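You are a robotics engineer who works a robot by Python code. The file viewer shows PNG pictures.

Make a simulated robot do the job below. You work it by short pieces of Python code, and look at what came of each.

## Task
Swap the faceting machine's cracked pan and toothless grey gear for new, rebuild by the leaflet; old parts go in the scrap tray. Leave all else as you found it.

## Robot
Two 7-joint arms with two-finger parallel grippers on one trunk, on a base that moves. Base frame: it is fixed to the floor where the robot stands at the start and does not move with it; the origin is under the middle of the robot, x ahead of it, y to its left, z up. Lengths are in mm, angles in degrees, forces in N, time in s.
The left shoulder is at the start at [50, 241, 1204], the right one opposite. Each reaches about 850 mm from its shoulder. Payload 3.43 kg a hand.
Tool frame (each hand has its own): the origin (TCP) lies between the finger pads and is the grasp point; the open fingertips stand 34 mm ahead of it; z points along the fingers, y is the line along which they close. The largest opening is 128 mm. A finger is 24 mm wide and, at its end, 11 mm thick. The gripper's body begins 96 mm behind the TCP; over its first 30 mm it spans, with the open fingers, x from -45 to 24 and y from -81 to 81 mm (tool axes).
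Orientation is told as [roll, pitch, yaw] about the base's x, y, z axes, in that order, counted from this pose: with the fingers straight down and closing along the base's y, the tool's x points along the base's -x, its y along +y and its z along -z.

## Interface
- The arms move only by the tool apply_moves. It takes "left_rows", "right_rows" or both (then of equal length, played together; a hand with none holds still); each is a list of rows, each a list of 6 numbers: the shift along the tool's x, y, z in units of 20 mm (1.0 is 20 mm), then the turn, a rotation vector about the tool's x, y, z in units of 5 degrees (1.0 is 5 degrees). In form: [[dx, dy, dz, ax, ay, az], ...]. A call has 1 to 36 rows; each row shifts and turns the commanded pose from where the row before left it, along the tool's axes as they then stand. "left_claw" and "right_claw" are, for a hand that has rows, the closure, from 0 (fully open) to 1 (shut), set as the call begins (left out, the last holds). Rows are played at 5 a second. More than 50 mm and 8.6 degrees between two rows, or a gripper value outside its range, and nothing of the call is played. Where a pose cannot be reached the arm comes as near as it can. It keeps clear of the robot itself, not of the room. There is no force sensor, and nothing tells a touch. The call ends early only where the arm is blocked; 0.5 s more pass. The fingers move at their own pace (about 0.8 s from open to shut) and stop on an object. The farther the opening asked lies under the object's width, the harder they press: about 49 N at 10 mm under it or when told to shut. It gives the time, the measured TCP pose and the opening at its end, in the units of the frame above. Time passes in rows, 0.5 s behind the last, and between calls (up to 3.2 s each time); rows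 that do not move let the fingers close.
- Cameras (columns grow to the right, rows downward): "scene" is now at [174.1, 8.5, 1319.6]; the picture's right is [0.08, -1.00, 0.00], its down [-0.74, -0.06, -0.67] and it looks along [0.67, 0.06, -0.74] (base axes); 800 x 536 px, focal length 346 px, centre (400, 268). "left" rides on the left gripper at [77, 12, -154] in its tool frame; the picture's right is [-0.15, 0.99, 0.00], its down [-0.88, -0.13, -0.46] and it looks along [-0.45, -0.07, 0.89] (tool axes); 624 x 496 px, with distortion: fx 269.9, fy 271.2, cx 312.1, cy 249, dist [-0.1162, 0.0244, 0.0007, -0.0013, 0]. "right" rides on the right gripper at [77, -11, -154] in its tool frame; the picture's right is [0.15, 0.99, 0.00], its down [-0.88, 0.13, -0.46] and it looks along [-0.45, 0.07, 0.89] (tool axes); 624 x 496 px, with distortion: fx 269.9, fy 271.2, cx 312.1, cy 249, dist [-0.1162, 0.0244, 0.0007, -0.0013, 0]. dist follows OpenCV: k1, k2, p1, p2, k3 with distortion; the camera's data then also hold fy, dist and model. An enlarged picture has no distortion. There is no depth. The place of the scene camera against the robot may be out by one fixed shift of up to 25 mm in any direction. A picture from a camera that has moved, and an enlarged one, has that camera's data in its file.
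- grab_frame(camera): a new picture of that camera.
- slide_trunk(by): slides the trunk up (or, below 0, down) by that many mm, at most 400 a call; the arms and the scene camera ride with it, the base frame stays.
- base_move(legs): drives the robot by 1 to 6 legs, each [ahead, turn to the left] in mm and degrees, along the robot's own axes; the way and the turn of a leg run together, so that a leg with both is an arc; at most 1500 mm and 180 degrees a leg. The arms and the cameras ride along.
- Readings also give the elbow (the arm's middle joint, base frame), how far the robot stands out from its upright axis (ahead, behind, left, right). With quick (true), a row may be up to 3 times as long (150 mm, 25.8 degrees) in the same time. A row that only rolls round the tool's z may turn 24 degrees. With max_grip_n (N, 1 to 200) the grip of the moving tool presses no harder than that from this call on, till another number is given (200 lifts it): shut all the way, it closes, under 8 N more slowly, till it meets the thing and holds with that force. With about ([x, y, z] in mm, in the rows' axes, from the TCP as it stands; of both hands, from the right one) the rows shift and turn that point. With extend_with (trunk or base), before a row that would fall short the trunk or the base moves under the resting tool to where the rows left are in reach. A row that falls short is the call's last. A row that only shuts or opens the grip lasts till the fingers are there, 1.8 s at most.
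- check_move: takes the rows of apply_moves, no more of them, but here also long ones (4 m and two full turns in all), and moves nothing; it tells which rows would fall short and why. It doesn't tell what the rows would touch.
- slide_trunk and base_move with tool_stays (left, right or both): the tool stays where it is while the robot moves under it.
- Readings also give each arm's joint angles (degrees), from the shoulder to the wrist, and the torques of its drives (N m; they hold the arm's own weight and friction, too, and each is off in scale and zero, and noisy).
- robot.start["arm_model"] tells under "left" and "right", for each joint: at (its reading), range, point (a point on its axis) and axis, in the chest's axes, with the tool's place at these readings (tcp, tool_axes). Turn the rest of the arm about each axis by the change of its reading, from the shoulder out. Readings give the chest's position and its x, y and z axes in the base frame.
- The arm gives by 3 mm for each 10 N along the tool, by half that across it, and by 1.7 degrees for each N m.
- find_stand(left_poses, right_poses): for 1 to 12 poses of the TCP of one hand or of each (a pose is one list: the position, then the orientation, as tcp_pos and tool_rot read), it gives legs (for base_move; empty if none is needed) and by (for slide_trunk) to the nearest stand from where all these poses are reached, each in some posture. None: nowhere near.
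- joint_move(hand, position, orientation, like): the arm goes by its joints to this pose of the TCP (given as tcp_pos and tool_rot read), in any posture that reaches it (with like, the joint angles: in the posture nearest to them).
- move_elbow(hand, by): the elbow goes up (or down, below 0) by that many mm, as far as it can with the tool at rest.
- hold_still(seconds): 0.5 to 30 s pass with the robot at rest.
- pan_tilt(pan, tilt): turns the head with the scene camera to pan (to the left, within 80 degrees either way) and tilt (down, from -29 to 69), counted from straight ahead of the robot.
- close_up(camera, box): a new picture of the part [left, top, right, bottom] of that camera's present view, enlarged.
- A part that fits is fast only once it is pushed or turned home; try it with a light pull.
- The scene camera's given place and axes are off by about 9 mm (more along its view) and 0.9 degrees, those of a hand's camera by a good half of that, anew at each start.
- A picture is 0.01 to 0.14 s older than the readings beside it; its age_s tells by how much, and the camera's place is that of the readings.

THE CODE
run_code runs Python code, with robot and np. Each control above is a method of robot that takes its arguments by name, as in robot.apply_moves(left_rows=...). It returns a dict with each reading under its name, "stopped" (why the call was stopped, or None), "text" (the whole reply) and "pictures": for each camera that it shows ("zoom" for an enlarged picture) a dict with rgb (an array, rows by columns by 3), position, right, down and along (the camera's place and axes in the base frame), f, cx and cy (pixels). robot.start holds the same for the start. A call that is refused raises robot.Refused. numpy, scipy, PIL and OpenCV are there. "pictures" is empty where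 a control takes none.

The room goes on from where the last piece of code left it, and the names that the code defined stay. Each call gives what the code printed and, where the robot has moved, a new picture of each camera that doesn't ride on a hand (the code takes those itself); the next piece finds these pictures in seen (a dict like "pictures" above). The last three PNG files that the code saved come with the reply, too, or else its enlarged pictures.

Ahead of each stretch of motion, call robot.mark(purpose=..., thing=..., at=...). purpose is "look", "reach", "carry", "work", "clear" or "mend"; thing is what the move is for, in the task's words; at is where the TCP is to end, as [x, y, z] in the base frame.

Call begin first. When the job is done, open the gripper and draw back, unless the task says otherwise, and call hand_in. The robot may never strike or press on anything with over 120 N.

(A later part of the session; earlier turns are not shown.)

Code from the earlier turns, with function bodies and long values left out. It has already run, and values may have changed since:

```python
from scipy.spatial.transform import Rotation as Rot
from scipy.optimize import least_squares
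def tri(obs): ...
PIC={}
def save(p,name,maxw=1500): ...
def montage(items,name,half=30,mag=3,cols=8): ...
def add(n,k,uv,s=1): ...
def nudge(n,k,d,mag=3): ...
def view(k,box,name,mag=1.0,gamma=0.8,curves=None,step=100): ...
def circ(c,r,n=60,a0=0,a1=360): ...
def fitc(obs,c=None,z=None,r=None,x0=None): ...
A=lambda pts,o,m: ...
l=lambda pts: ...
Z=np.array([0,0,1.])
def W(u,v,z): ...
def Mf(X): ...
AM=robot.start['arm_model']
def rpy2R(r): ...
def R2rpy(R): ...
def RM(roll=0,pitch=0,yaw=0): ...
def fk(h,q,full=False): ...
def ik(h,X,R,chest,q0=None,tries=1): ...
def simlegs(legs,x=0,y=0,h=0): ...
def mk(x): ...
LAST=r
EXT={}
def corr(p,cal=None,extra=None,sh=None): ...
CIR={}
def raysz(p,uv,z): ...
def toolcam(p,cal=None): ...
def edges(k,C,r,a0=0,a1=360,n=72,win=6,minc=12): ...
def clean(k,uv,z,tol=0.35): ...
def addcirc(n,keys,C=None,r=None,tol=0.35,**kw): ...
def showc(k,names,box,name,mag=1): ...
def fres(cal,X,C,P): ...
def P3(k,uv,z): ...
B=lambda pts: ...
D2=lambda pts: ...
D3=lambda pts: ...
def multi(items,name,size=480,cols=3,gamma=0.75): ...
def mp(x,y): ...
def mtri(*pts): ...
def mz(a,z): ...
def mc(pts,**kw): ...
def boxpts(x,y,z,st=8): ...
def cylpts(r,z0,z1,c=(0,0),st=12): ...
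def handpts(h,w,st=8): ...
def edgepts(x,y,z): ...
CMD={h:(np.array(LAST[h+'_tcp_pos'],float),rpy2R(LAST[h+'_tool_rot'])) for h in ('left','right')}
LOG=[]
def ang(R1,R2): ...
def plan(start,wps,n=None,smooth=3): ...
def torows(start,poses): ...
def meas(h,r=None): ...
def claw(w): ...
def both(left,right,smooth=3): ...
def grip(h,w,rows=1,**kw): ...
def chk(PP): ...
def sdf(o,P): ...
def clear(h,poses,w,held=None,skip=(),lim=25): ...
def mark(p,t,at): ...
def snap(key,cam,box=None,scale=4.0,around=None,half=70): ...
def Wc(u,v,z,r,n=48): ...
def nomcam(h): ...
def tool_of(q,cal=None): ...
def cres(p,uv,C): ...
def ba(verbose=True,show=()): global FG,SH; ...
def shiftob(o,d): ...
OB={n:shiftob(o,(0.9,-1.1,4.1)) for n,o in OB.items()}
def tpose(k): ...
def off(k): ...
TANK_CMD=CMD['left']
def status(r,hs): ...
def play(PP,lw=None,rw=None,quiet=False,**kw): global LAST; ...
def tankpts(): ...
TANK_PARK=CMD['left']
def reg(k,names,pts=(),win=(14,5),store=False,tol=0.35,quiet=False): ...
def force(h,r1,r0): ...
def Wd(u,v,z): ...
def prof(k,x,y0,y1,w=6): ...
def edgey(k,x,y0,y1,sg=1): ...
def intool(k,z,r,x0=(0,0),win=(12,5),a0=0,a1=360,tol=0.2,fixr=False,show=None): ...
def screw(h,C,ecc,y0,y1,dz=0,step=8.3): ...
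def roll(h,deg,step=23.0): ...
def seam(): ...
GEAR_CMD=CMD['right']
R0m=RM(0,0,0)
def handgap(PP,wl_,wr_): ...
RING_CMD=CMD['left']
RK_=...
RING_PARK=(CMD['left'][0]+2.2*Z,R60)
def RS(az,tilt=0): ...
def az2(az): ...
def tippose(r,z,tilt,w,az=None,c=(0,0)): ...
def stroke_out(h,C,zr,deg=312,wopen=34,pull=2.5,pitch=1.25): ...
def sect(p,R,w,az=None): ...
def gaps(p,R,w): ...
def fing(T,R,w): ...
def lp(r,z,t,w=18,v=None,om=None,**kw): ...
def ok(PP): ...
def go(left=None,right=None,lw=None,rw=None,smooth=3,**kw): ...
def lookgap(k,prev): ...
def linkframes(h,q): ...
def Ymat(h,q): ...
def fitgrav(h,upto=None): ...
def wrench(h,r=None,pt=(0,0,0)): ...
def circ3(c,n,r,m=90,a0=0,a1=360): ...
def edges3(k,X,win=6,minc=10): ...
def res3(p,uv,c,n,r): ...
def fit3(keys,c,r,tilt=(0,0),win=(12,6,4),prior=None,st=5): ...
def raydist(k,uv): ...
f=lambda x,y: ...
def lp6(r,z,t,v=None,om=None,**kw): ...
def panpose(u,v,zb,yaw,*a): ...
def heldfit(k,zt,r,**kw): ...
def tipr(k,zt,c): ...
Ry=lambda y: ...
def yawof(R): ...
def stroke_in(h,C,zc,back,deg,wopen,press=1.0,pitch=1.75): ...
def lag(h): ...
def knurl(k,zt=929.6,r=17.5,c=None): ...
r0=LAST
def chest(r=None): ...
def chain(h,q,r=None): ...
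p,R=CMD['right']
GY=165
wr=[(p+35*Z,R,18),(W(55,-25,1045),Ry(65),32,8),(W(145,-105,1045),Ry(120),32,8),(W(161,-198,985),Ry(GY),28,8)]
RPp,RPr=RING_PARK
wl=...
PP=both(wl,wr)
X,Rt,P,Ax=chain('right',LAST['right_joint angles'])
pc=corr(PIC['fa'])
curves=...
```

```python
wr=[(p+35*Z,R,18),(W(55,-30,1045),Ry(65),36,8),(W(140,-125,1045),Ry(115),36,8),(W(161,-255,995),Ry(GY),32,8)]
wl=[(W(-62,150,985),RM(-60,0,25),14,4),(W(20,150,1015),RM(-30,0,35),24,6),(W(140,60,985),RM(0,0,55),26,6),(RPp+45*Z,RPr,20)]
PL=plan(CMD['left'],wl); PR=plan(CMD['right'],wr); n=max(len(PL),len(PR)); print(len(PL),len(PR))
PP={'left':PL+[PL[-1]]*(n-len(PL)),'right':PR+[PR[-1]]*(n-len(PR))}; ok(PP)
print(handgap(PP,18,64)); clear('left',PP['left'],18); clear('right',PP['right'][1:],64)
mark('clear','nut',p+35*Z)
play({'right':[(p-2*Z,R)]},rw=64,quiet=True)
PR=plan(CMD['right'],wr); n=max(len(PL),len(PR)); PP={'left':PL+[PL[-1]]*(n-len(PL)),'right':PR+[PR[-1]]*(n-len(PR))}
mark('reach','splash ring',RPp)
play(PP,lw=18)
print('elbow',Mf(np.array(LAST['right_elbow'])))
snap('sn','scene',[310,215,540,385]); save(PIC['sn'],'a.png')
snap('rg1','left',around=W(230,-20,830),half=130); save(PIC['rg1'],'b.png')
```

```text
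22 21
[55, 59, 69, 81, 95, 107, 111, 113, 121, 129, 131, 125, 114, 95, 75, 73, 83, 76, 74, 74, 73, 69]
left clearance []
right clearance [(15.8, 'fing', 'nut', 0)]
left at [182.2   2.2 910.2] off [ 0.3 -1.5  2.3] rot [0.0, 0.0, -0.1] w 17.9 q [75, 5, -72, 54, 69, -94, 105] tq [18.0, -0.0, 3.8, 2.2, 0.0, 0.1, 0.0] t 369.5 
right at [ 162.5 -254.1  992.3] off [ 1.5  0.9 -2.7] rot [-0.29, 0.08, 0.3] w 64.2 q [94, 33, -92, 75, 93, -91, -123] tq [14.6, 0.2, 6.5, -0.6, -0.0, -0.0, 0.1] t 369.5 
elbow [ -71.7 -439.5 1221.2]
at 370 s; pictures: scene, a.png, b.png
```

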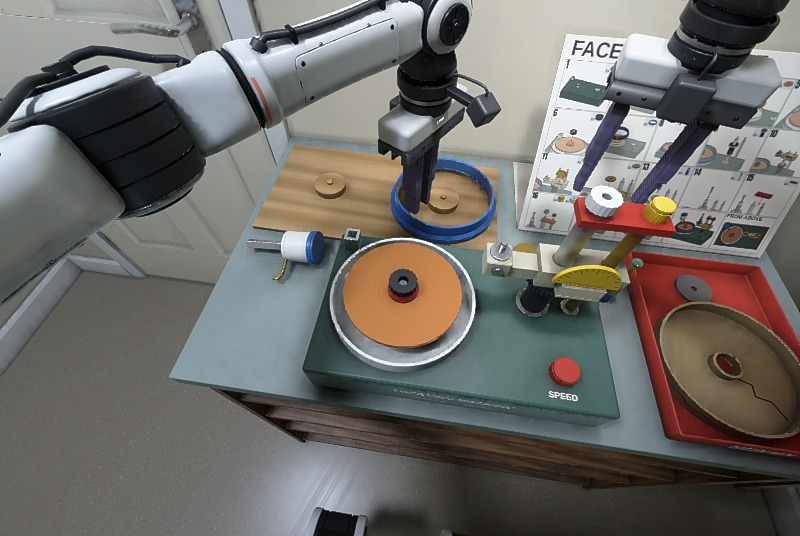

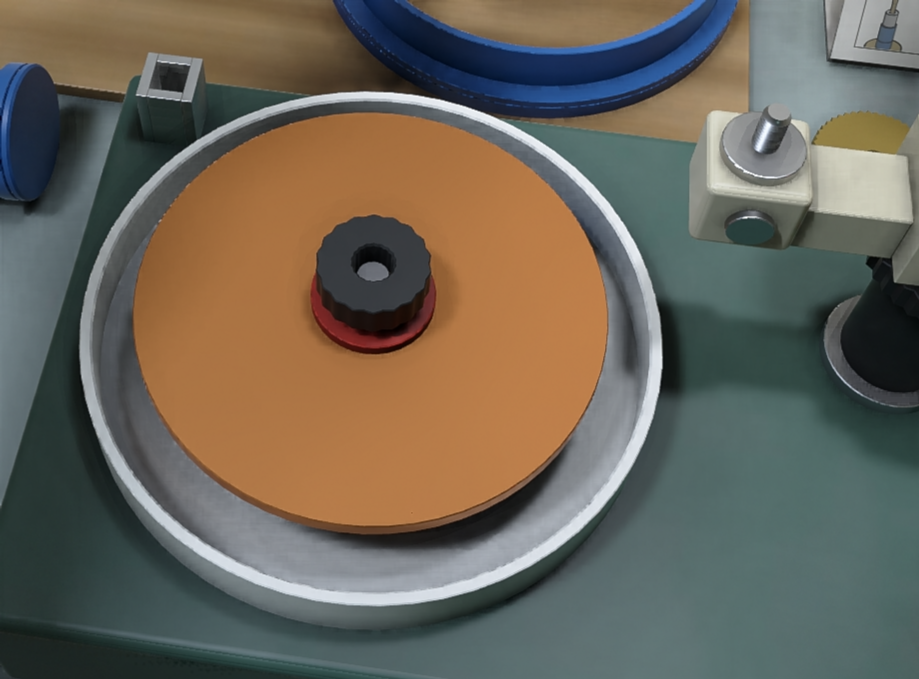

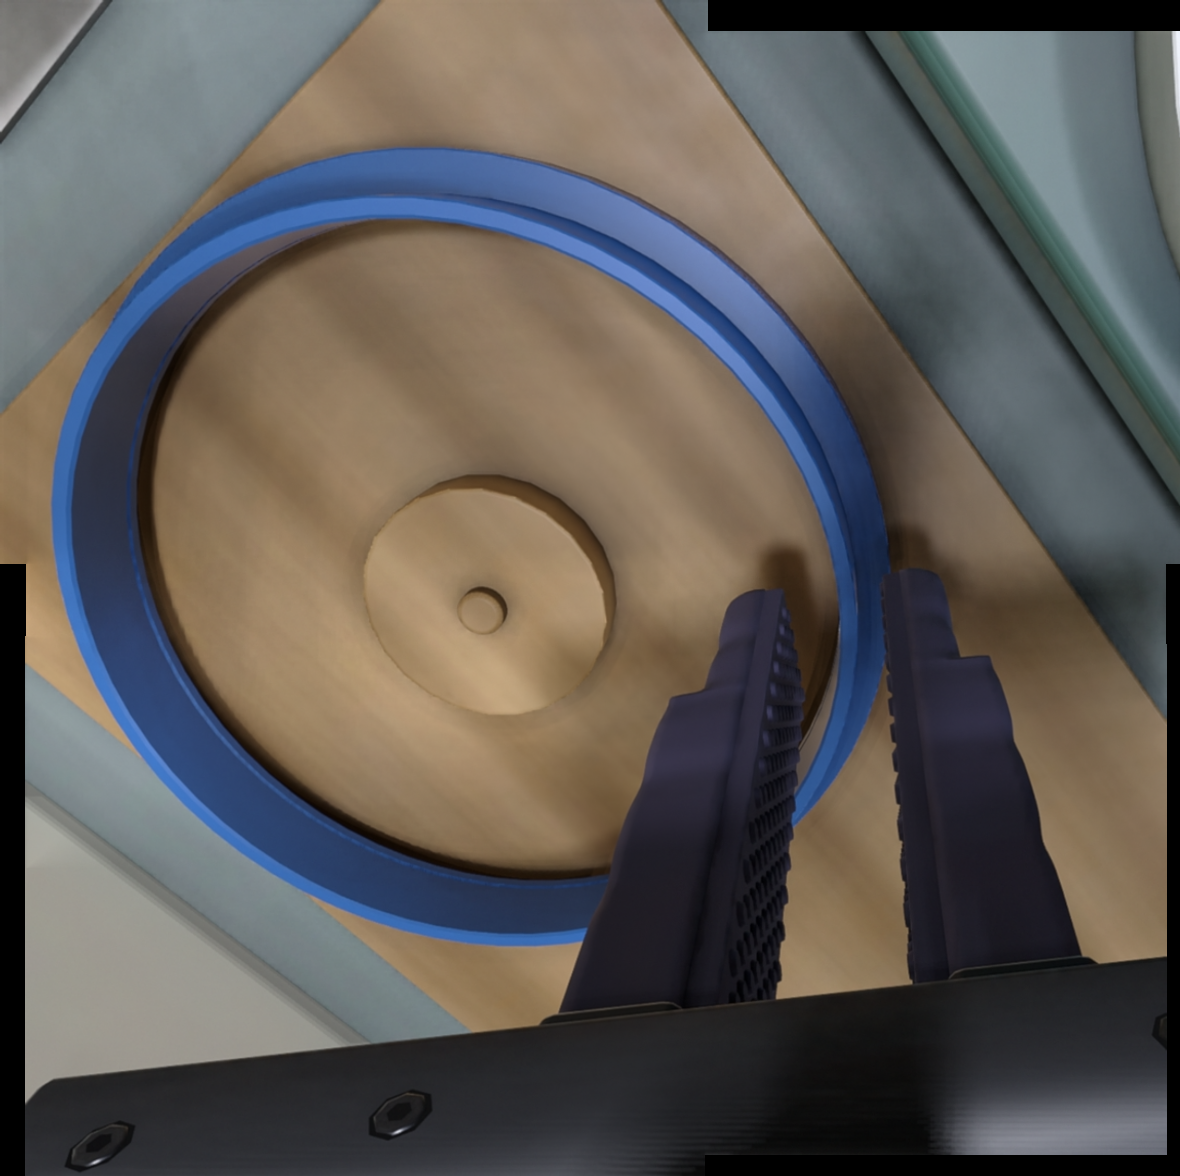

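```python
EXT['sn']=EXT['s13'].copy(); reg('sn',['prim','primi'],win=(5,3))
c,rr,er=fitc([('sn',clean('sn',edges('sn',W(0,0,929.6),17.45,win=5),929.6,0.6))],z=929.6); print('nut now',Mf(c),rr,er)
for k in PIC:
    if k.startswith('s') and k[1:].isdigit(): print(k,PIC[k]['rgb'].shape,end='; ')
print()
for k in ('s5','s6','s7','s8','s9'):
    try:
        c,rr,er=fitc([(k,clean(k,edges(k,W(0,0,929.6),17.45,win=5),929.6,0.6))],z=929.6); print(k,Mf(c),rr,er)
    except Exception as e: print(k,'-')
for r_ in (87,91):
    c,rr,er=fitc([('rg1',clean('rg1',edges('rg1',W(259.5,-42,841.3),r_,win=7),841.3,0.4))],z=841.3); print(Mf(c),rr,er)
T,R=tpose('rg1'); print('tcp',Mf(T),'ring centre in tool',(R.T@(c-T)).round(1))
view('rg1',[0,100,1000,1000],'a.png',1.2,0.8,[circ(c,87),circ(c,91)])
print(RK_.min(0),RK_.max(0))
for c_,r_ in LOG:
    if np.linalg.norm(c_['left'][0]-RPp)<4 or np.linalg.norm(c_['left'][0]-RING_CMD[0])<25: print(r_['time_s'],Mf(c_['left'][0]),Mf(np.array(r_['left_tcp_pos'])),r_['left_width'])
```

```text
sn ext [-0.22, 0.3, -0.03, 0.0, 0.02, 0.01] {'prim': (72, 0.37), 'primi': (66, 0.49)}
nut now [  0.    0.1 929.6] 17.38 0.26
s0 (1900, 3005, 3); s1 (2250, 3202, 3); s2 (700, 905, 3); s3 (1150, 1155, 3); s4 (675, 1155, 3); s5 (850, 955, 3); s6 (850, 1155, 3); s7 (850, 1155, 3); s8 (850, 1155, 3); s9 (850, 1155, 3); s10 (850, 1155, 3); s11 (850, 1005, 3); s12 (850, 1005, 3); s13 (850, 1155, 3); s14 (975, 1155, 3); s15 (975, 1155, 3); s16 (975, 1155, 3); s17 (850, 1155, 3); s18 (850, 1155, 3); s19 (850, 1155, 3); s20 (850, 1005, 3); s21 (850, 1005, 3); 
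s5 [  0.6  -0.2 929.6] 17.36 0.26
s6 [ -0.    0.  929.6] 17.38 0.27
s7 [  0.9   0.9 929.6] 17.73 0.33
s8 [-10.9  -1.6 929.6] 7.14 0.07
s9 [-11.2  -1.9 929.6] 7.1 0.13
[258.  -39.6 841.3] 87.37 0.16
[258.5 -39.7 841.3] 91.23 0.12
tcp [181.2   4.6 909.3] ring centre in tool [ -0.2 -89.2  67.9]
[ -99.5 -188.2   22.1] [99.5 10.6 56.6]
120.4 [  0.8  90.  941.5] [  2.2  89.6 942.7] 16.4
121.1 [  0.8  90.  941.5] [  2.2  89.5 942.7] 4.2
122.4 [  0.8  90.  948.5] [  0.7  89.6 950.4] 4.2
127.7 [181.9   3.6 863.2] [182.8   2.3 864.3] 4.2
128.3 [181.9   3.6 860.7] [182.8   2.3 864.3] 4.2
129.1 [181.9   3.6 860.7] [181.2   2.4 862.2] 17.7
at 370 s; pictures: a.png
```

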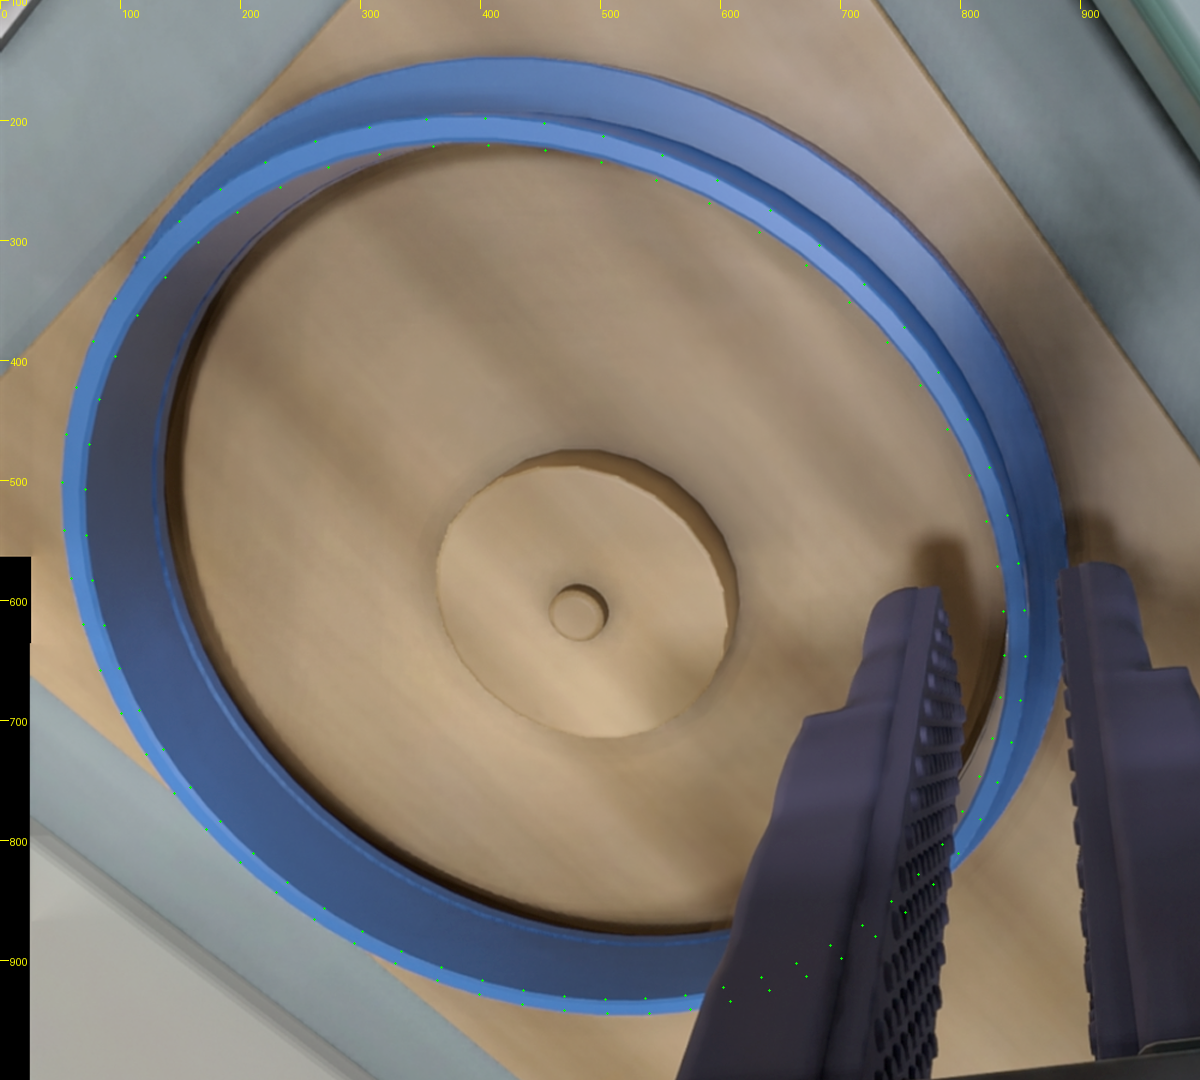

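```python
g=RPp+Wd(0,0,-1.0)
go([(g+8*Z,RPr,18),(g,RPr,5)],smooth=2)
grip('left',0)
RGc=RING_CMD[0]
wp=[(g+12*Z,RPr,8),(g+55*Z,RPr,22),(W(178,50,968),RM(0,0,48),28),(W(100,113,1003),RM(0,0,18),28),(RGc+Wd(5,25,63),R0m,26),(RGc+Wd(0,16,42),R0m,16),(RGc+Wd(0,0,22),R0m,12),(RGc+14*Z,R0m,6)]
PP=both(wp,None); ok(PP)
clear('left',PP['left'][1:],4,RK_,skip=('ring','board','stand')); print(handgap(PP,4,64))
```

```text
left at [181.1   0.1 862.7] off [-0.9 -3.5  0.8] rot [0.0, 0.0, -0.1] w 17.9 q [71, 4, -73, 50, 66, -89, 103] tq [17.8, -0.8, 3.5, 2.1, 0.0, 0.0, -0.0] t 370.8 
left at [181.2   0.1 862.6] off [-0.8 -3.5  0.7] rot [0.0, 0.0, -0.1] w 3.8 q [71, 4, -73, 50, 66, -89, 103] tq [18.0, -0.8, 3.7, 2.3, 0.1, 0.1, -0.1] t 371.6 
left clearance [(5.8, 'held', 'pan', 20), (6.8, 'held', 'socket', 20), (8.9, 'held', 'head', 17), (9.6, 'held', 'lap', 20), (14.8, 'fing', 'lap', 20), (15.3, 'held', 'table', 0), (16.7, 'held', 'nut', 11), (24.7, 'held', 'spindle', 11)]
[78, 75, 71, 72, 82, 99, 123, 148, 156, 163, 175, 188, 200, 204, 206, 209, 209, 203, 198, 195, 194, 194]
at 372 s; pictures: scene
```

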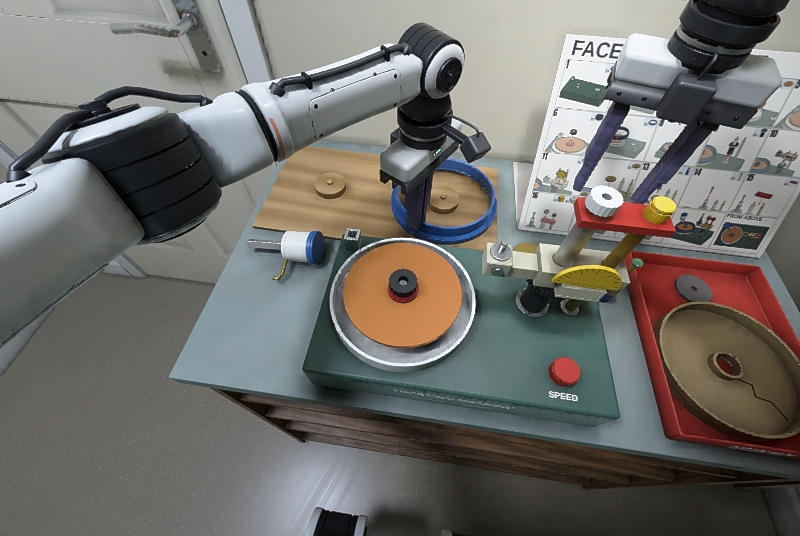

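```python
mark('carry','splash ring',RGc)
play(PP)
snap('rg2','left',around=W(0,10,915),half=135)
reg('rg2',['lap']); off('rg2')
snap('rg2s','scene',[300,195,540,395]); EXT['rg2s']=EXT['sn'].copy()
c1,n1=fit3(['rg2','rg2s'],W(0,0,934),91,(0,0),win=(9,5,3))
c2,n2=fit3(['rg2','rg2s'],W(0,0,934),87.2,(0,0),win=(9,5,3))
view('rg2',[0,0,1200,1100],'a.png',1.1,0.8,[circ3(c1,n1,91),circ3(c2,n2,87.2),circ(W(0,0,906.8),75.7),circ(W(0,0,929.6),17.4)])
view('rg2s',[0,0,960,800],'b.png',1.3,0.8,[circ3(c1,n1,91),circ3(c2,n2,87.2),circ(W(0,0,893.8),95),circ(W(0,0,929.6),17.4)])
```

```text
chest [194.1, 293.1, 1204.8]
left at [  1.   87.1 954.6] off [ 0.1 -2.9 -0.9] rot [-0.1, 0.4, -0.1] w 3.9 q [77, 39, -78, 115, 83, -98, 75] tq [13.8, 1.5, 5.3, 1.2, 0.0, 0.1, -0.0] t 376.3 
rg2 ext [-0.18, -1.35, 0.15, -0.07, -0.0, -0.01] {'lap': (59, 0.57)}
rg2 tool [ -0.1  86.8 955.5] minus cmd [-0.9 -3.2 -0.1] rot [-0.23, 0.18, -0.06]
centre [  0.7  -1.8 932.4] tilt u,v [-0.34, -0.56] {'rg2': (50, 1.1), 'rg2s': (79, 0.54)}
centre [ -1.4  -1.4 936.3] tilt u,v [0.94, -0.32] {'rg2': (62, 0.52), 'rg2s': (83, 0.36)}
at 376 s; pictures: scene, a.png, b.png
```

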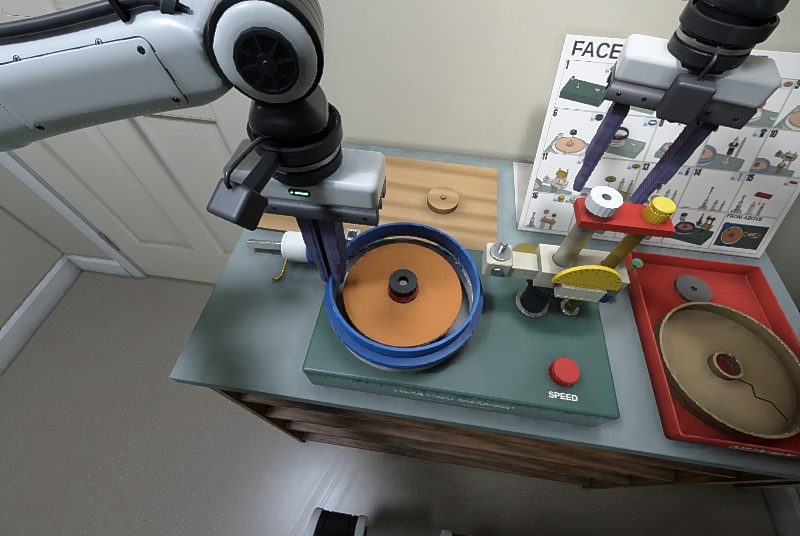

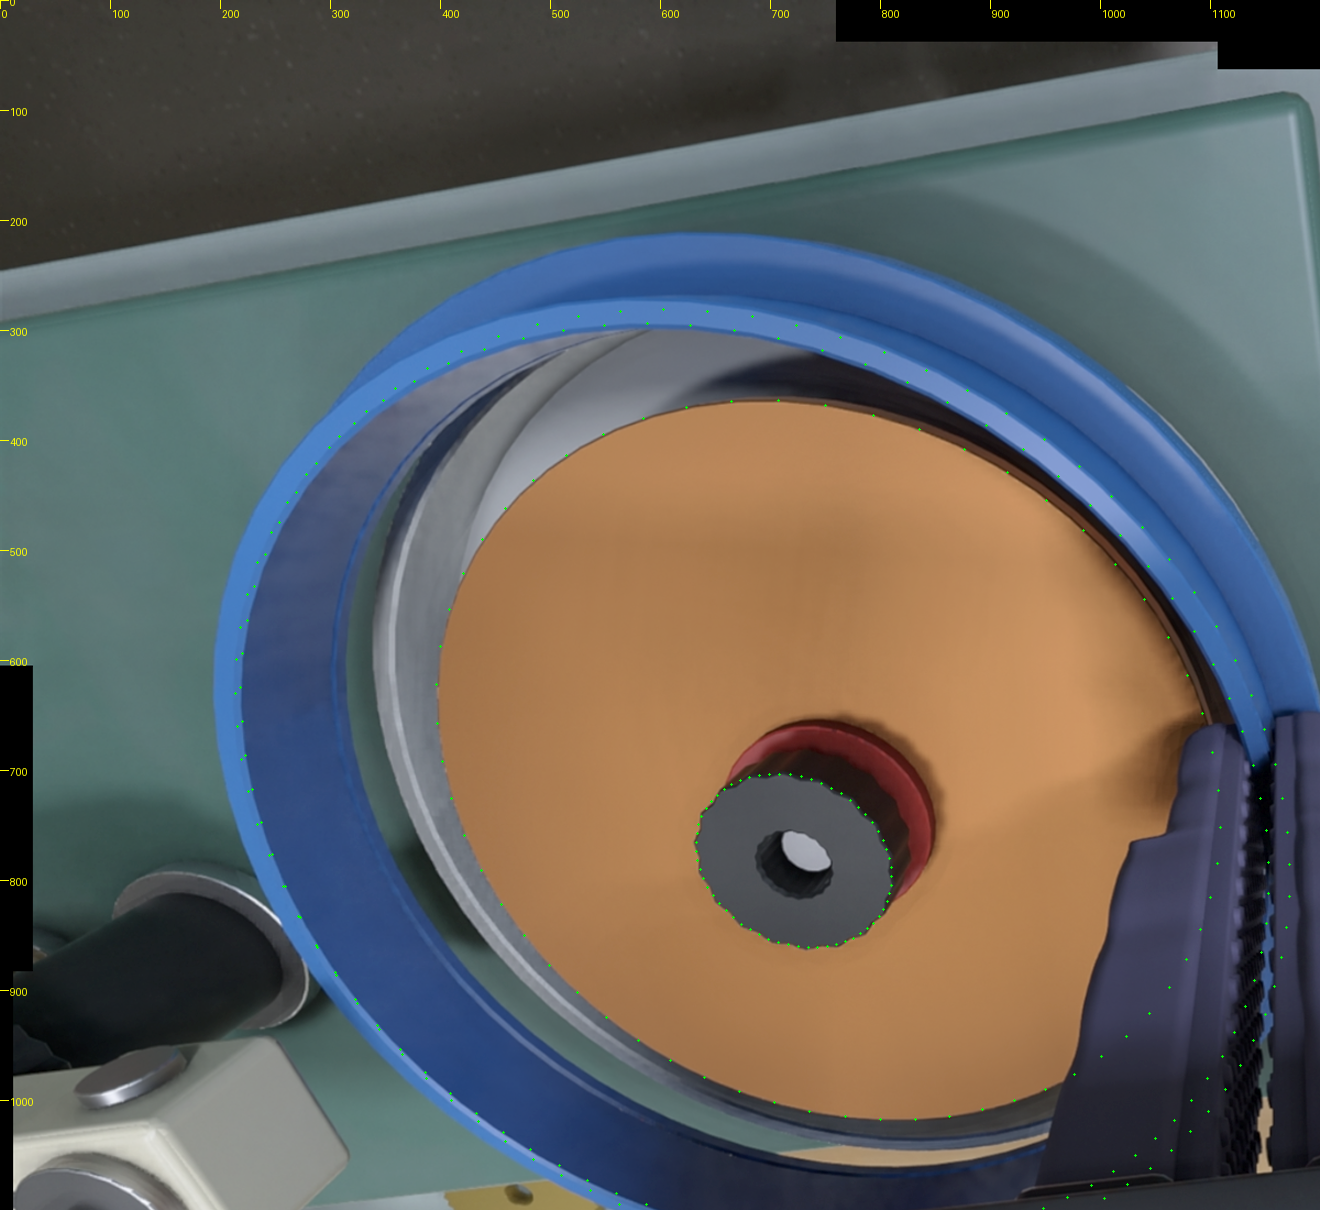

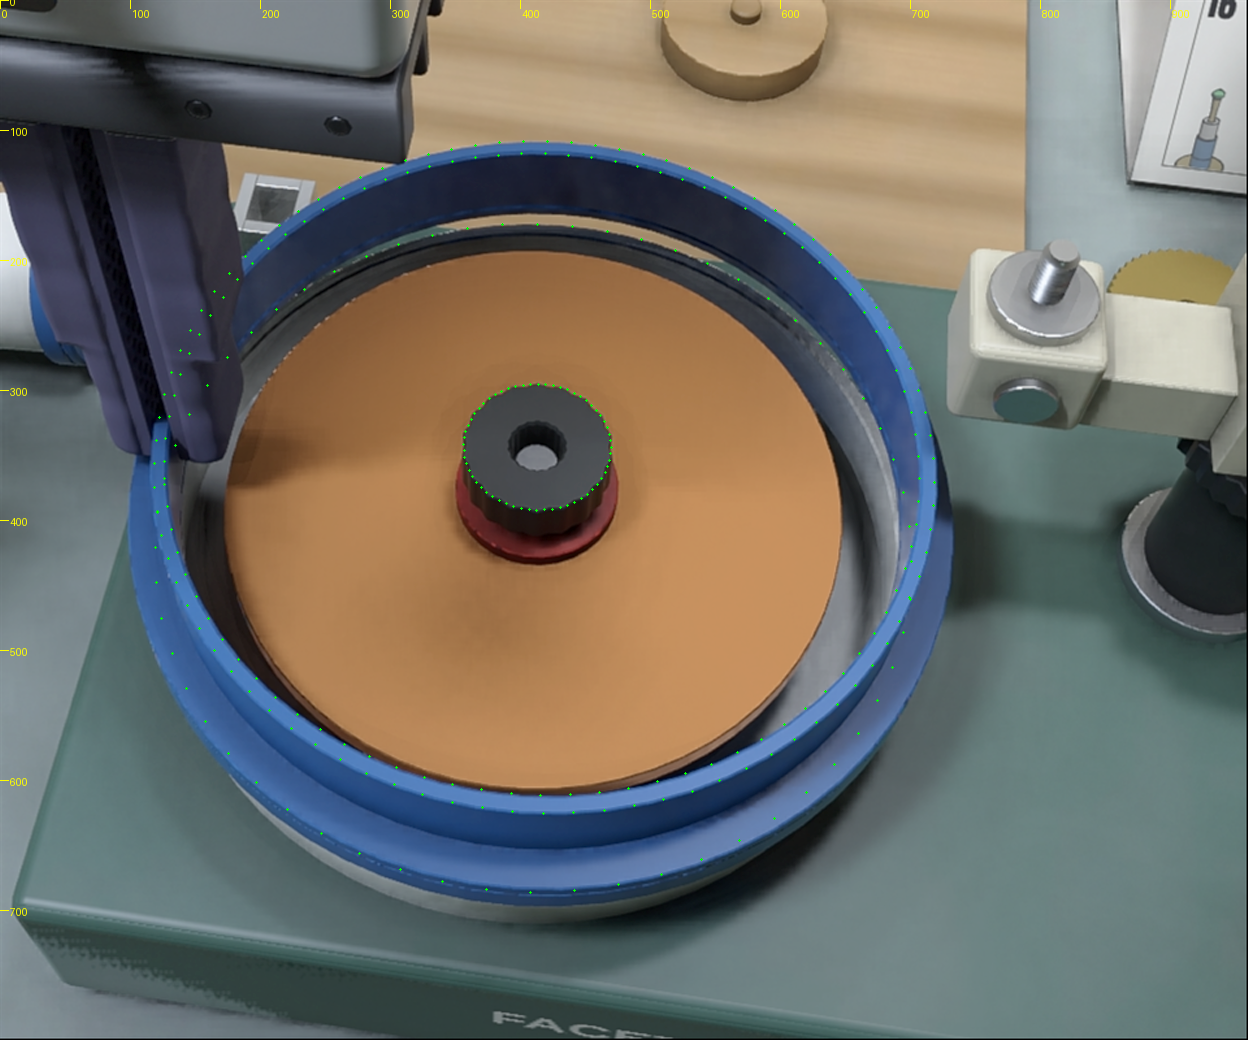

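```python
print(Mf(CIR['ringo']['x'][:3]),CIR['ringo']['x'][3],Mf(CIR['ringi']['x'][:3]),CIR['ringi']['x'][3])
def fitn(keys,c,rs,tilt=(0,0),win=(6,4,3),st=5):
    x=np.r_[c,tilt]; nrm=lambda x:(lambda n:n/np.linalg.norm(n))(Wd(np.tan(np.radians(x[3])),np.tan(np.radians(x[4])),1))
    for w in win:
        E={(k,r):edges3(k,circ3(x[:3],nrm(x),r),w) for k in keys for r in rs}
        s=least_squares(lambda y:np.concatenate([res3(corr(PIC[k]),E[k,r],y[:3],nrm(y),r) for k,r in E]+[(y[3:]-tilt)/st]),x,loss='cauchy',f_scale=0.7); x=s.x
    print('centre',Mf(x[:3]),'tilt',x[3:].round(2).tolist(),{kr:(len(E[kr]),round(float(np.median(np.abs(res3(corr(PIC[kr[0]]),E[kr],x[:3],nrm(x),kr[1])))),2)) for kr in E})
    return x[:3],nrm(x)
rs=(round(CIR['ringi']['x'][3],2),round(CIR['ringo']['x'][3],2))
fitn(['rg2'],c2,rs,(0.9,-0.3),win=(10,6,4)); fitn(['rg2s'],c2,rs,(0.9,-0.3)); c3,n3=fitn(['rg2','rg2s'],c2,rs,(0.9,-0.3),win=(9,5,4))
view('rg2',[150,200,1200,1100],'a.png',1.2,0.8,[circ3(c3,n3,rs[0]),circ3(c3,n3,rs[1])])
```

```text
[  0.    0.  920.5] 90.7289497425003 [ -0.1   0.  920.1] 86.87141824301433
centre [ -0.9  -1.6 936. ] tilt [0.59, -0.18] {('rg2', np.float64(86.87)): (67, 0.48), ('rg2', np.float64(90.73)): (66, 1.49)}
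centre [ -1.3  -1.5 935.8] tilt [0.36, -0.14] {('rg2s', np.float64(86.87)): (82, 0.26), ('rg2s', np.float64(90.73)): (85, 0.27)}
centre [ -1.2  -1.6 935.7] tilt [0.37, -0.07] {('rg2', np.float64(86.87)): (68, 0.28), ('rg2', np.float64(90.73)): (65, 2.26), ('rg2s', np.float64(86.87)): (84, 0.5), ('rg2s', np.float64(90.73)): (85, 0.29)}
at 376 s; pictures: a.png
```

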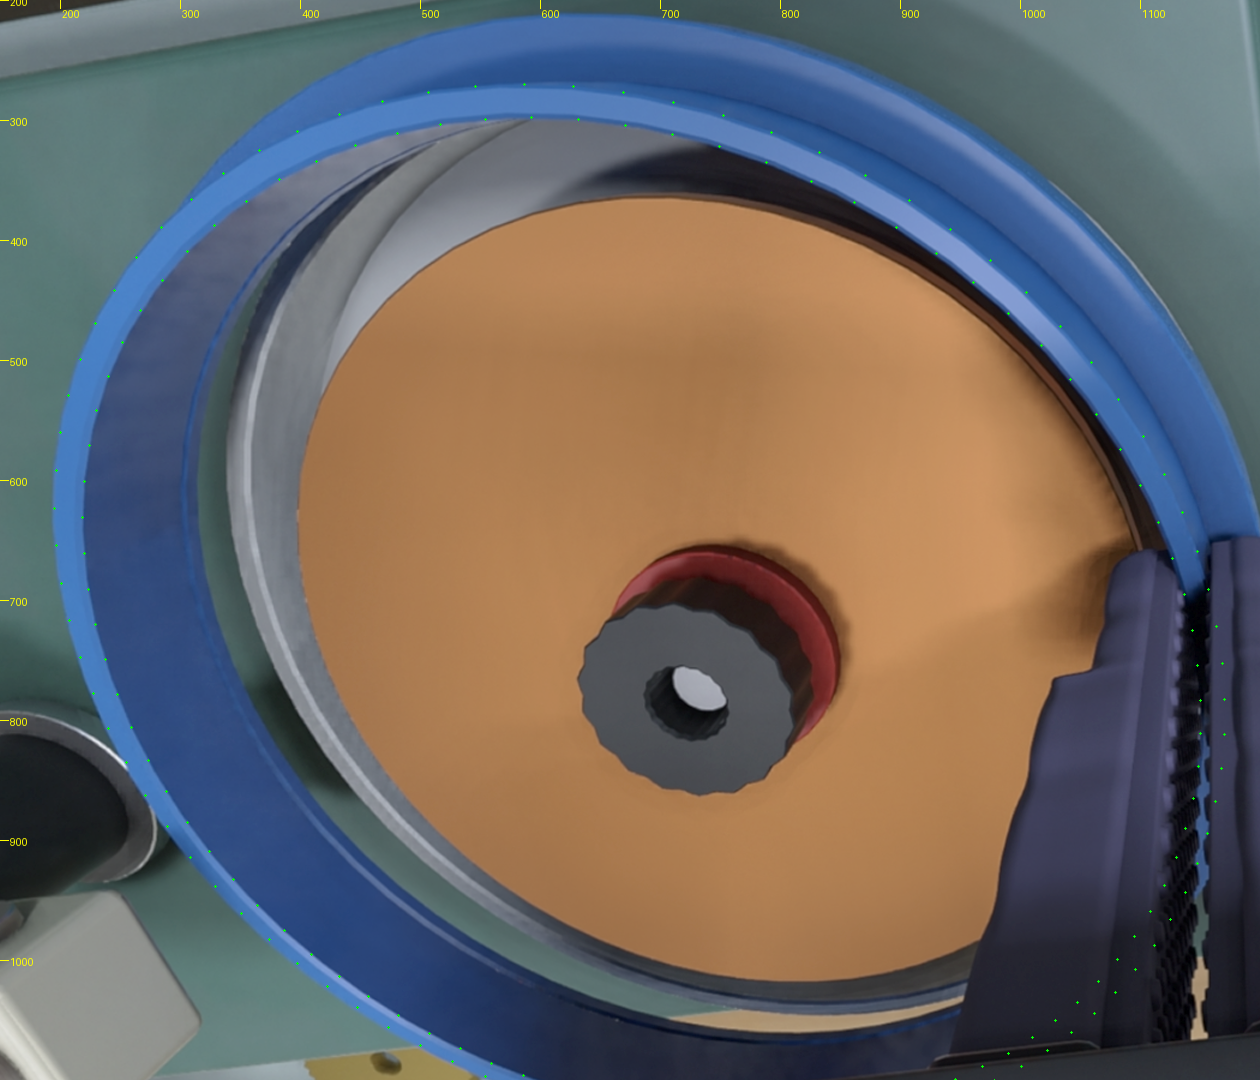

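```python
r0=LAST
p0=CMD['left'][0]+Wd(1.2,1.6,-7.0)
go([(p0,R0m,3)],smooth=2)
snap('rg3','left',around=W(0,10,915),half=135); reg('rg3',['lap']); off('rg3')
snap('rg3s','scene',[300,195,540,395]); EXT['rg3s']=EXT['sn'].copy()
c3,n3=fitn(['rg3','rg3s'],W(0,0,928.7),rs,(0.4,-0.1),win=(8,5,4))
c,rr,er=fitc([('rg3s',clean('rg3s',edges('rg3s',W(0,0,929.6),17.45,win=5),929.6,0.6))],z=929.6); print('nut',Mf(c),rr,er)
print(force('left',LAST,r0))
view('rg3s',[0,0,960,800],'b.png',1.2,0.8,[circ3(c3,n3,rs[0]),circ3(c3,n3,rs[1])])
```

```text
chest [194.1, 293.1, 1204.8]
left at [  2.4  89.9 949.8] off [ 0.4 -1.7  1.3] rot [-0.1, 0.4, -0.1] w 3.9 q [76, 39, -78, 114, 82, -97, 74] tq [13.6, 1.1, 5.2, 0.8, 0.0, 0.2, -0.1] t 377.4 
rg3 ext [-1.01, -0.36, 0.55, -0.06, 0.01, -0.01] {'lap': (58, 0.61)}
rg3 tool [  2.1  88.9 949. ] minus cmd [ 0.  -2.7  0.4] rot [-0.19, 0.31, -0.05]
centre [  1.    0.4 929.1] tilt [0.48, -0.14] {('rg3', np.float64(86.87)): (68, 0.27), ('rg3', np.float64(90.73)): (65, 2.23), ('rg3s', np.float64(86.87)): (84, 0.51), ('rg3s', np.float64(90.73)): (86, 0.33)}
nut [  0.1   0.1 929.6] 17.34 0.25
[-1.   0.8  1.3]
at 377 s; pictures: scene, b.png
```

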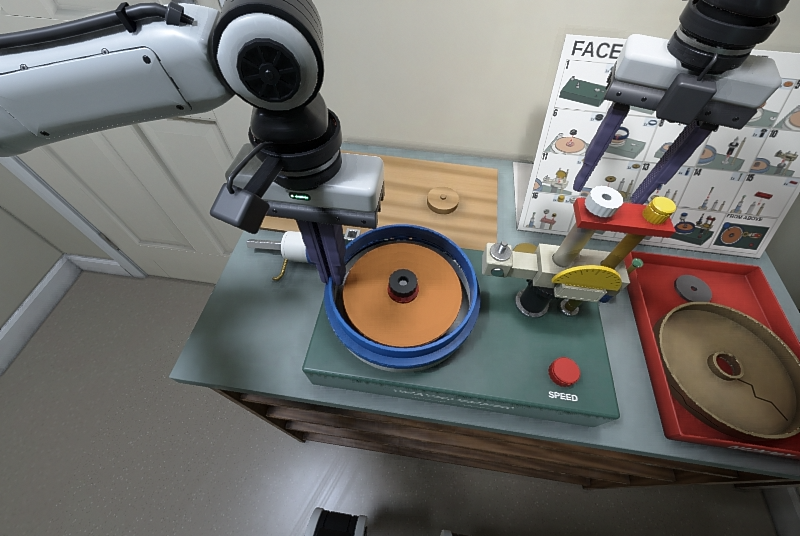

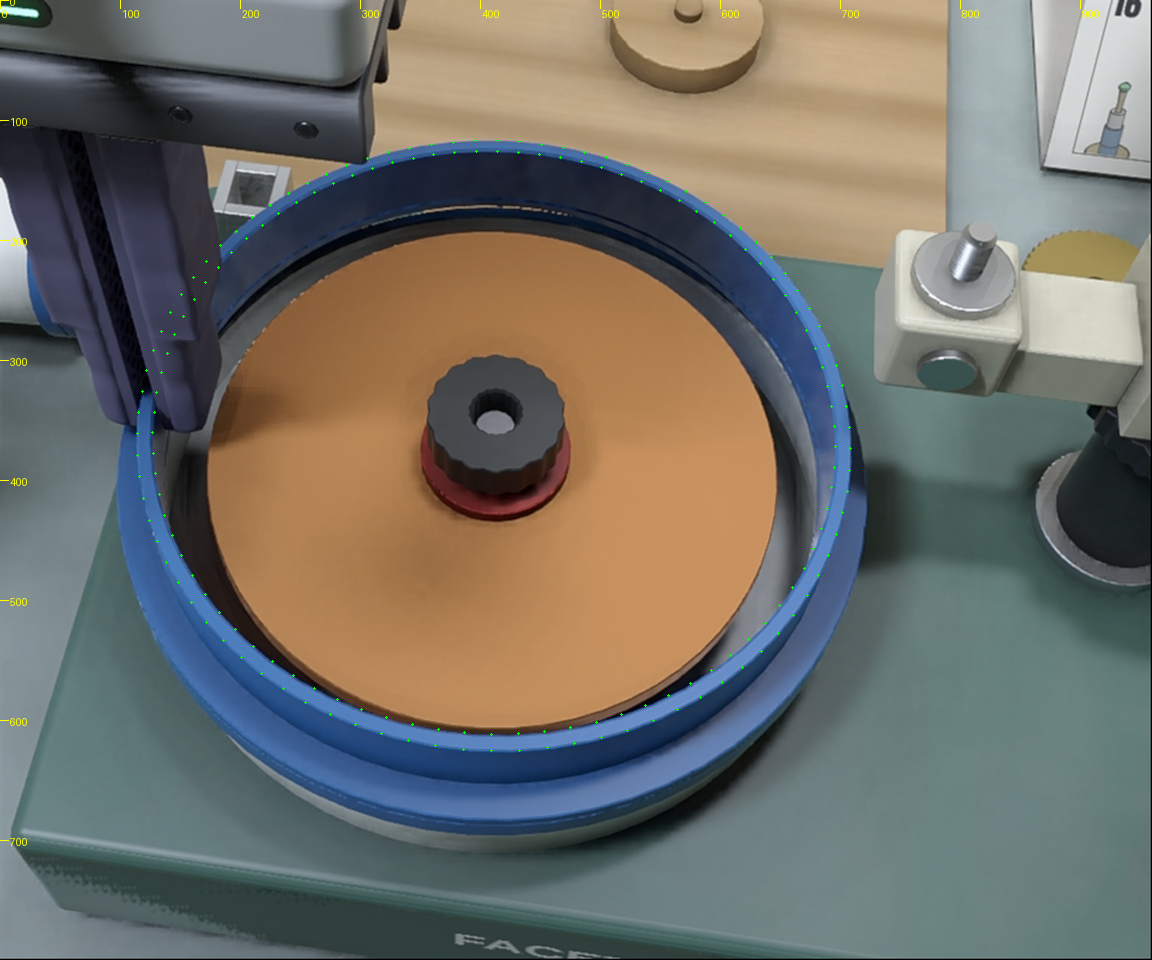

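```python
r0=LAST
p1=CMD['left'][0]+Wd(-0.6,-0.4,0)
mark('work','splash ring',p1-10.5*Z)
go([(p1-1*Z,R0m,1.5),(p1-10.5*Z,R0m,2.5)],smooth=2)
snap('rg4','left',around=W(0,10,915),half=135); reg('rg4',['lap']); off('rg4')
snap('rg4s','scene',[300,195,540,395]); EXT['rg4s']=EXT['sn'].copy()
c3,n3=fitn(['rg4','rg4s'],W(0,0,921),rs,(0,0),win=(9,5,4))
print(force('left',LAST,r0))
view('rg4s',[0,0,960,800],'b.png',1.2,0.8,[circ3(c3,n3,rs[0]),circ3(c3,n3,rs[1])])
```

```text
chest [193.8, 293.1, 1204.9]
left at [  1.4  88.9 941. ] off [ 0.  -2.3  3. ] rot [-0.1, -0.0, 0.1] w 3.9 q [75, 39, -78, 115, 81, -96, 74] tq [11.4, 0.7, 3.7, 0.2, -0.1, 0.2, -0.0] t 379.0 
rg4 ext [-0.79, -1.82, -0.22, -0.06, 0.02, -0.02] {'lap': (59, 0.64)}
rg4 tool [  0.3  88.3 940. ] minus cmd [-1.1 -2.9  2. ] rot [-0.26, -0.12, 0.01]
centre [ -0.6   0.  920.4] tilt [0.09, 0.14] {('rg4', np.float64(86.87)): (67, 0.28), ('rg4', np.float64(90.73)): (63, 1.97), ('rg4s', np.float64(86.87)): (83, 0.51), ('rg4s', np.float64(90.73)): (84, 0.28)}
[-0.9  1.4  6.8]
at 379 s; pictures: scene, b.png
```

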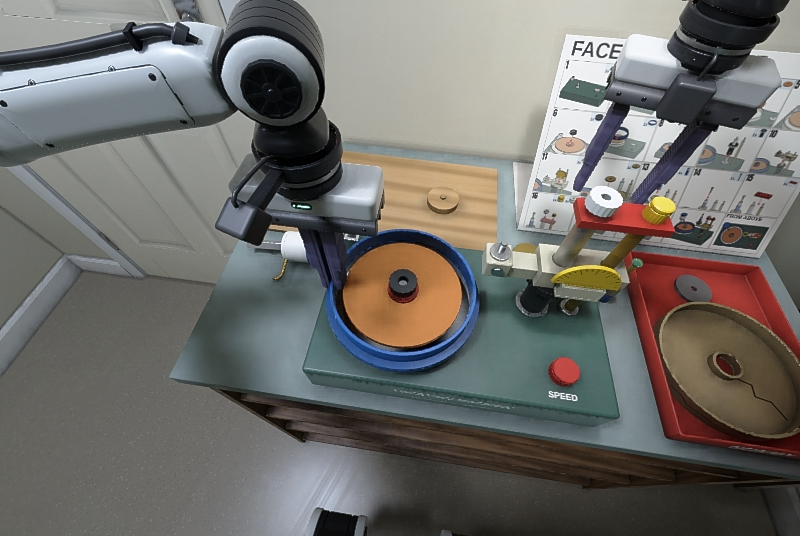

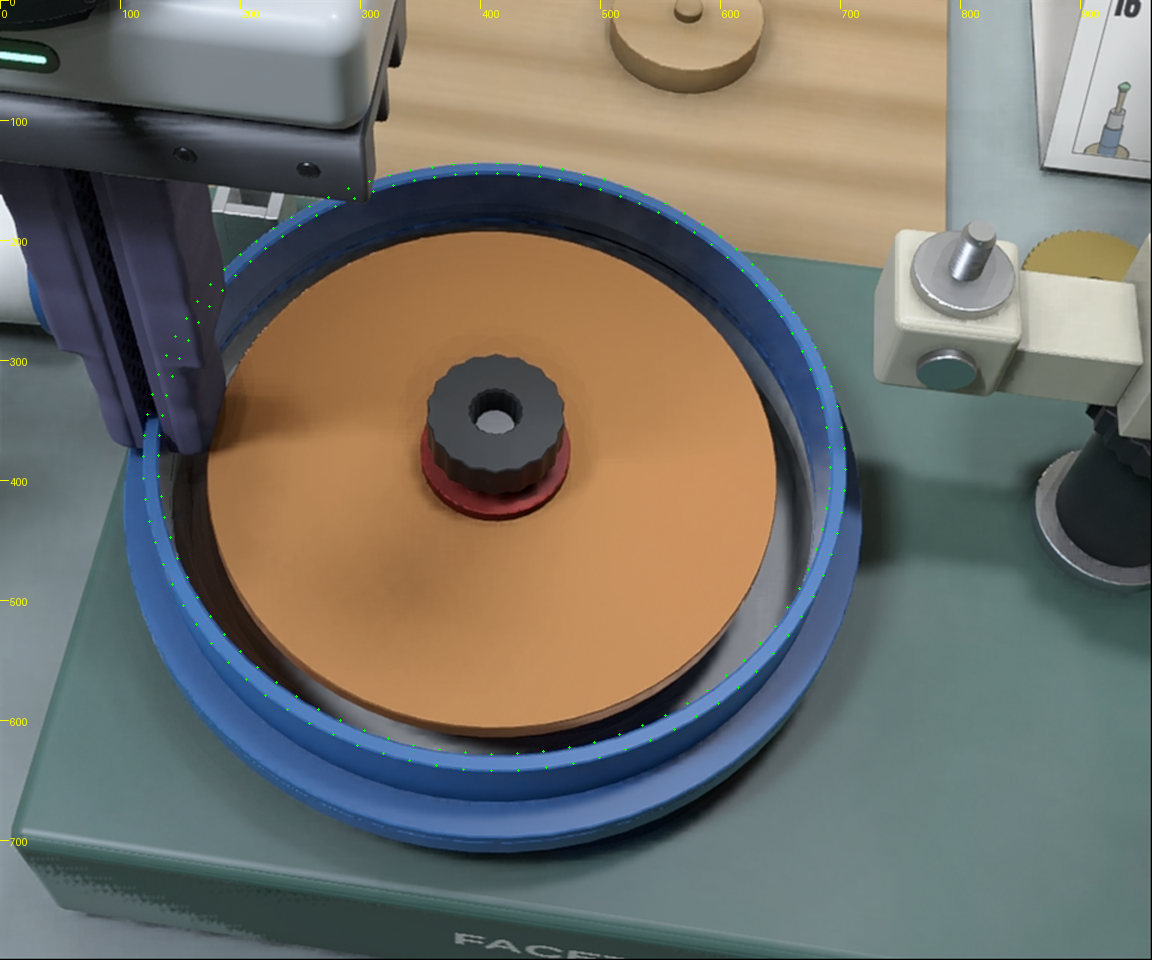

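```python
OB['ring']=('c',(0,0),99.5,(887,921))
def simik(h,q0,poses,Wt=None):
    q=np.array(q0,float); Wt=np.ones(7) if Wt is None else Wt; out=[]
    for p,R in poses:
        for it in range(6):
            X,Rt,P,Ax=chain(h,q); e=np.r_[p-X,Rot.from_matrix(R@Rt.T).as_rotvec()*300]
            J=np.array([np.r_[np.cross(a,X-pp),a*300] for a,pp in zip(Ax,P)]).T*Wt
            q=q+np.degrees(Wt*(np.linalg.pinv(J)@e))
        out.append(q.copy())
    return out
def armclear(h,q,rad=40):
    X,Rt,P,Ax=chain(h,q); pts=Mf(np.vstack([np.linspace(P[2],P[3],12),np.linspace(P[3],P[4],8),np.linspace(P[4],P[5],20)]))
    return min((round(float(sdf(o,pts).min()-rad),1),n) for n,o in OB.items()),Mf(P[3])
qs=simik('right',[97,4,-101,92,97,-79,51],PR); print(qs[-1].round(),LAST['right_joint angles'],armclear('right',qs[-1]))
for gy in (165,):
    path=plan(CMD['right'],[(W(161,-205,900),Ry(gy)),(W(160.8,-200.8,837),Ry(gy))])
    qs=simik('right',LAST['right_joint angles'],path); print(qs[-1].round(),armclear('right',qs[-1]))
    clear('right',path,64)
snap('g1','right',around=W(160.8,-200.8,806),half=90); save(PIC['g1'],'a.png')
```

```text
[  95.   33.  -93.   75.   94.  -91. -122.] [95.0, 32.5, -93.9, 74.9, 94.3, -90.1, -122.8] ((141.3, 'knobs'), array([ -73.5, -443.2, 1226.7]))
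[  80.   23.  -99.   67.   87.  -75. -119.] ((25.5, 'knobs'), array([ -55.3, -393.9, 1153. ]))
right clearance [(3.4, 'fing', 'table', 7), (7.1, 'fing', 'board', 7)]
at 379 s; pictures: a.png
```

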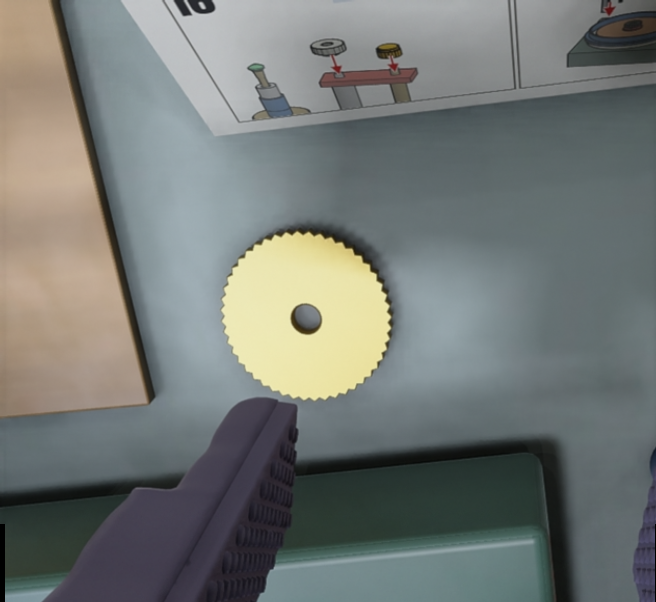

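```python
c,rr,er=fitc([('g1',clean('g1',edges('g1',W(160.8,-200.8,806),26.6,win=10),806,0.7))],z=806); print('gear',Mf(c),rr,er)
gc=c.copy()
p,R=CMD['left']; TPp,TPr=TANK_PARK; print(Mf(TPp))
wl=[(p+35*Z,R,16),(W(40,135,985),RM(0,0,-30),30,8),(W(95,180,930),RM(0,-3,-78),30,8),(TPp+Wd(2.5,0,62),TPr,20,6)]
wr=[(W(161,-208,910),Ry(GY),20),(gc+Wd(0.5,-0.5,66),Ry(GY),12)]
PP=both(wl,wr); ok(PP); print(len(PP['left']))
clear('left',PP['left'][2:],64,skip=()); clear('right',PP['right'],64); print(min(handgap(PP,64,64)))
qs=simik('left',LAST['left_joint angles'],PP['left']); print(qs[-1].round(),armclear('left',qs[-1]))
for c_,r_ in LOG:
    if np.linalg.norm(c_['left'][0]-TPp)<4 or np.linalg.norm(c_['left'][0]-TANK_CMD[0])<45 and r_['time_s']<70: print(r_['time_s'],Mf(c_['left'][0]),Mf(np.array(r_['left_tcp_pos'])),r_['left_width'],np.round(r_['left_joint angles']).tolist())
```

```text
gear [ 160.  -198.9  806. ] 26.11 0.24
[ 99.9 187.4 843.8]
16
left clearance [(11.5, 'fing', 'ring', 0), (13.0, 'fing', 'tank', 13)]
right clearance [(25.0, 'fing', 'base', 15)]
185
[ 74.  47. -79.  92.  82. -86. -46.] ((215.9, 'ring'), array([-126.1,  401.1, 1146.8]))
20.5 [ 77.1 106.6 963.9] [ 77.6 104.3 965.7] 72.1 [0.0, 17.0, 9.0, 102.0, 102.0, -68.0, -74.0]
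21.8 [ 77.1 106.6 963.9] [ 77.7 104.7 965.9] 49.0 [0.0, 17.0, 9.0, 102.0, 102.0, -69.0, -75.0]
23.1 [ 77.1 106.6 973.9] [ 76.6 105.7 975.3] 49.0 [1.0, 18.0, 9.0, 103.0, 102.0, -68.0, -73.0]
24.4 [  77.1  106.6 1005.9] [  77.2  106.2 1006.8] 49.0 [2.0, 19.0, 9.0, 108.0, 101.0, -68.0, -66.0]
28.6 [ 99.9 187.4 845. ] [ 99.3 186.6 846.5] 49.0 [46.0, 37.0, -46.0, 89.0, 59.0, -99.0, -54.0]
29.0 [ 99.9 187.4 843.8] [ 99.3 186.6 846.4] 49.0 [46.0, 37.0, -46.0, 89.0, 59.0, -99.0, -54.0]
30.0 [ 99.9 187.4 843.8] [ 99.6 186.8 844. ] 63.9 [46.0, 37.0, -46.0, 89.0, 59.0, -98.0, -54.0]
at 379 s; pictures: scene
```

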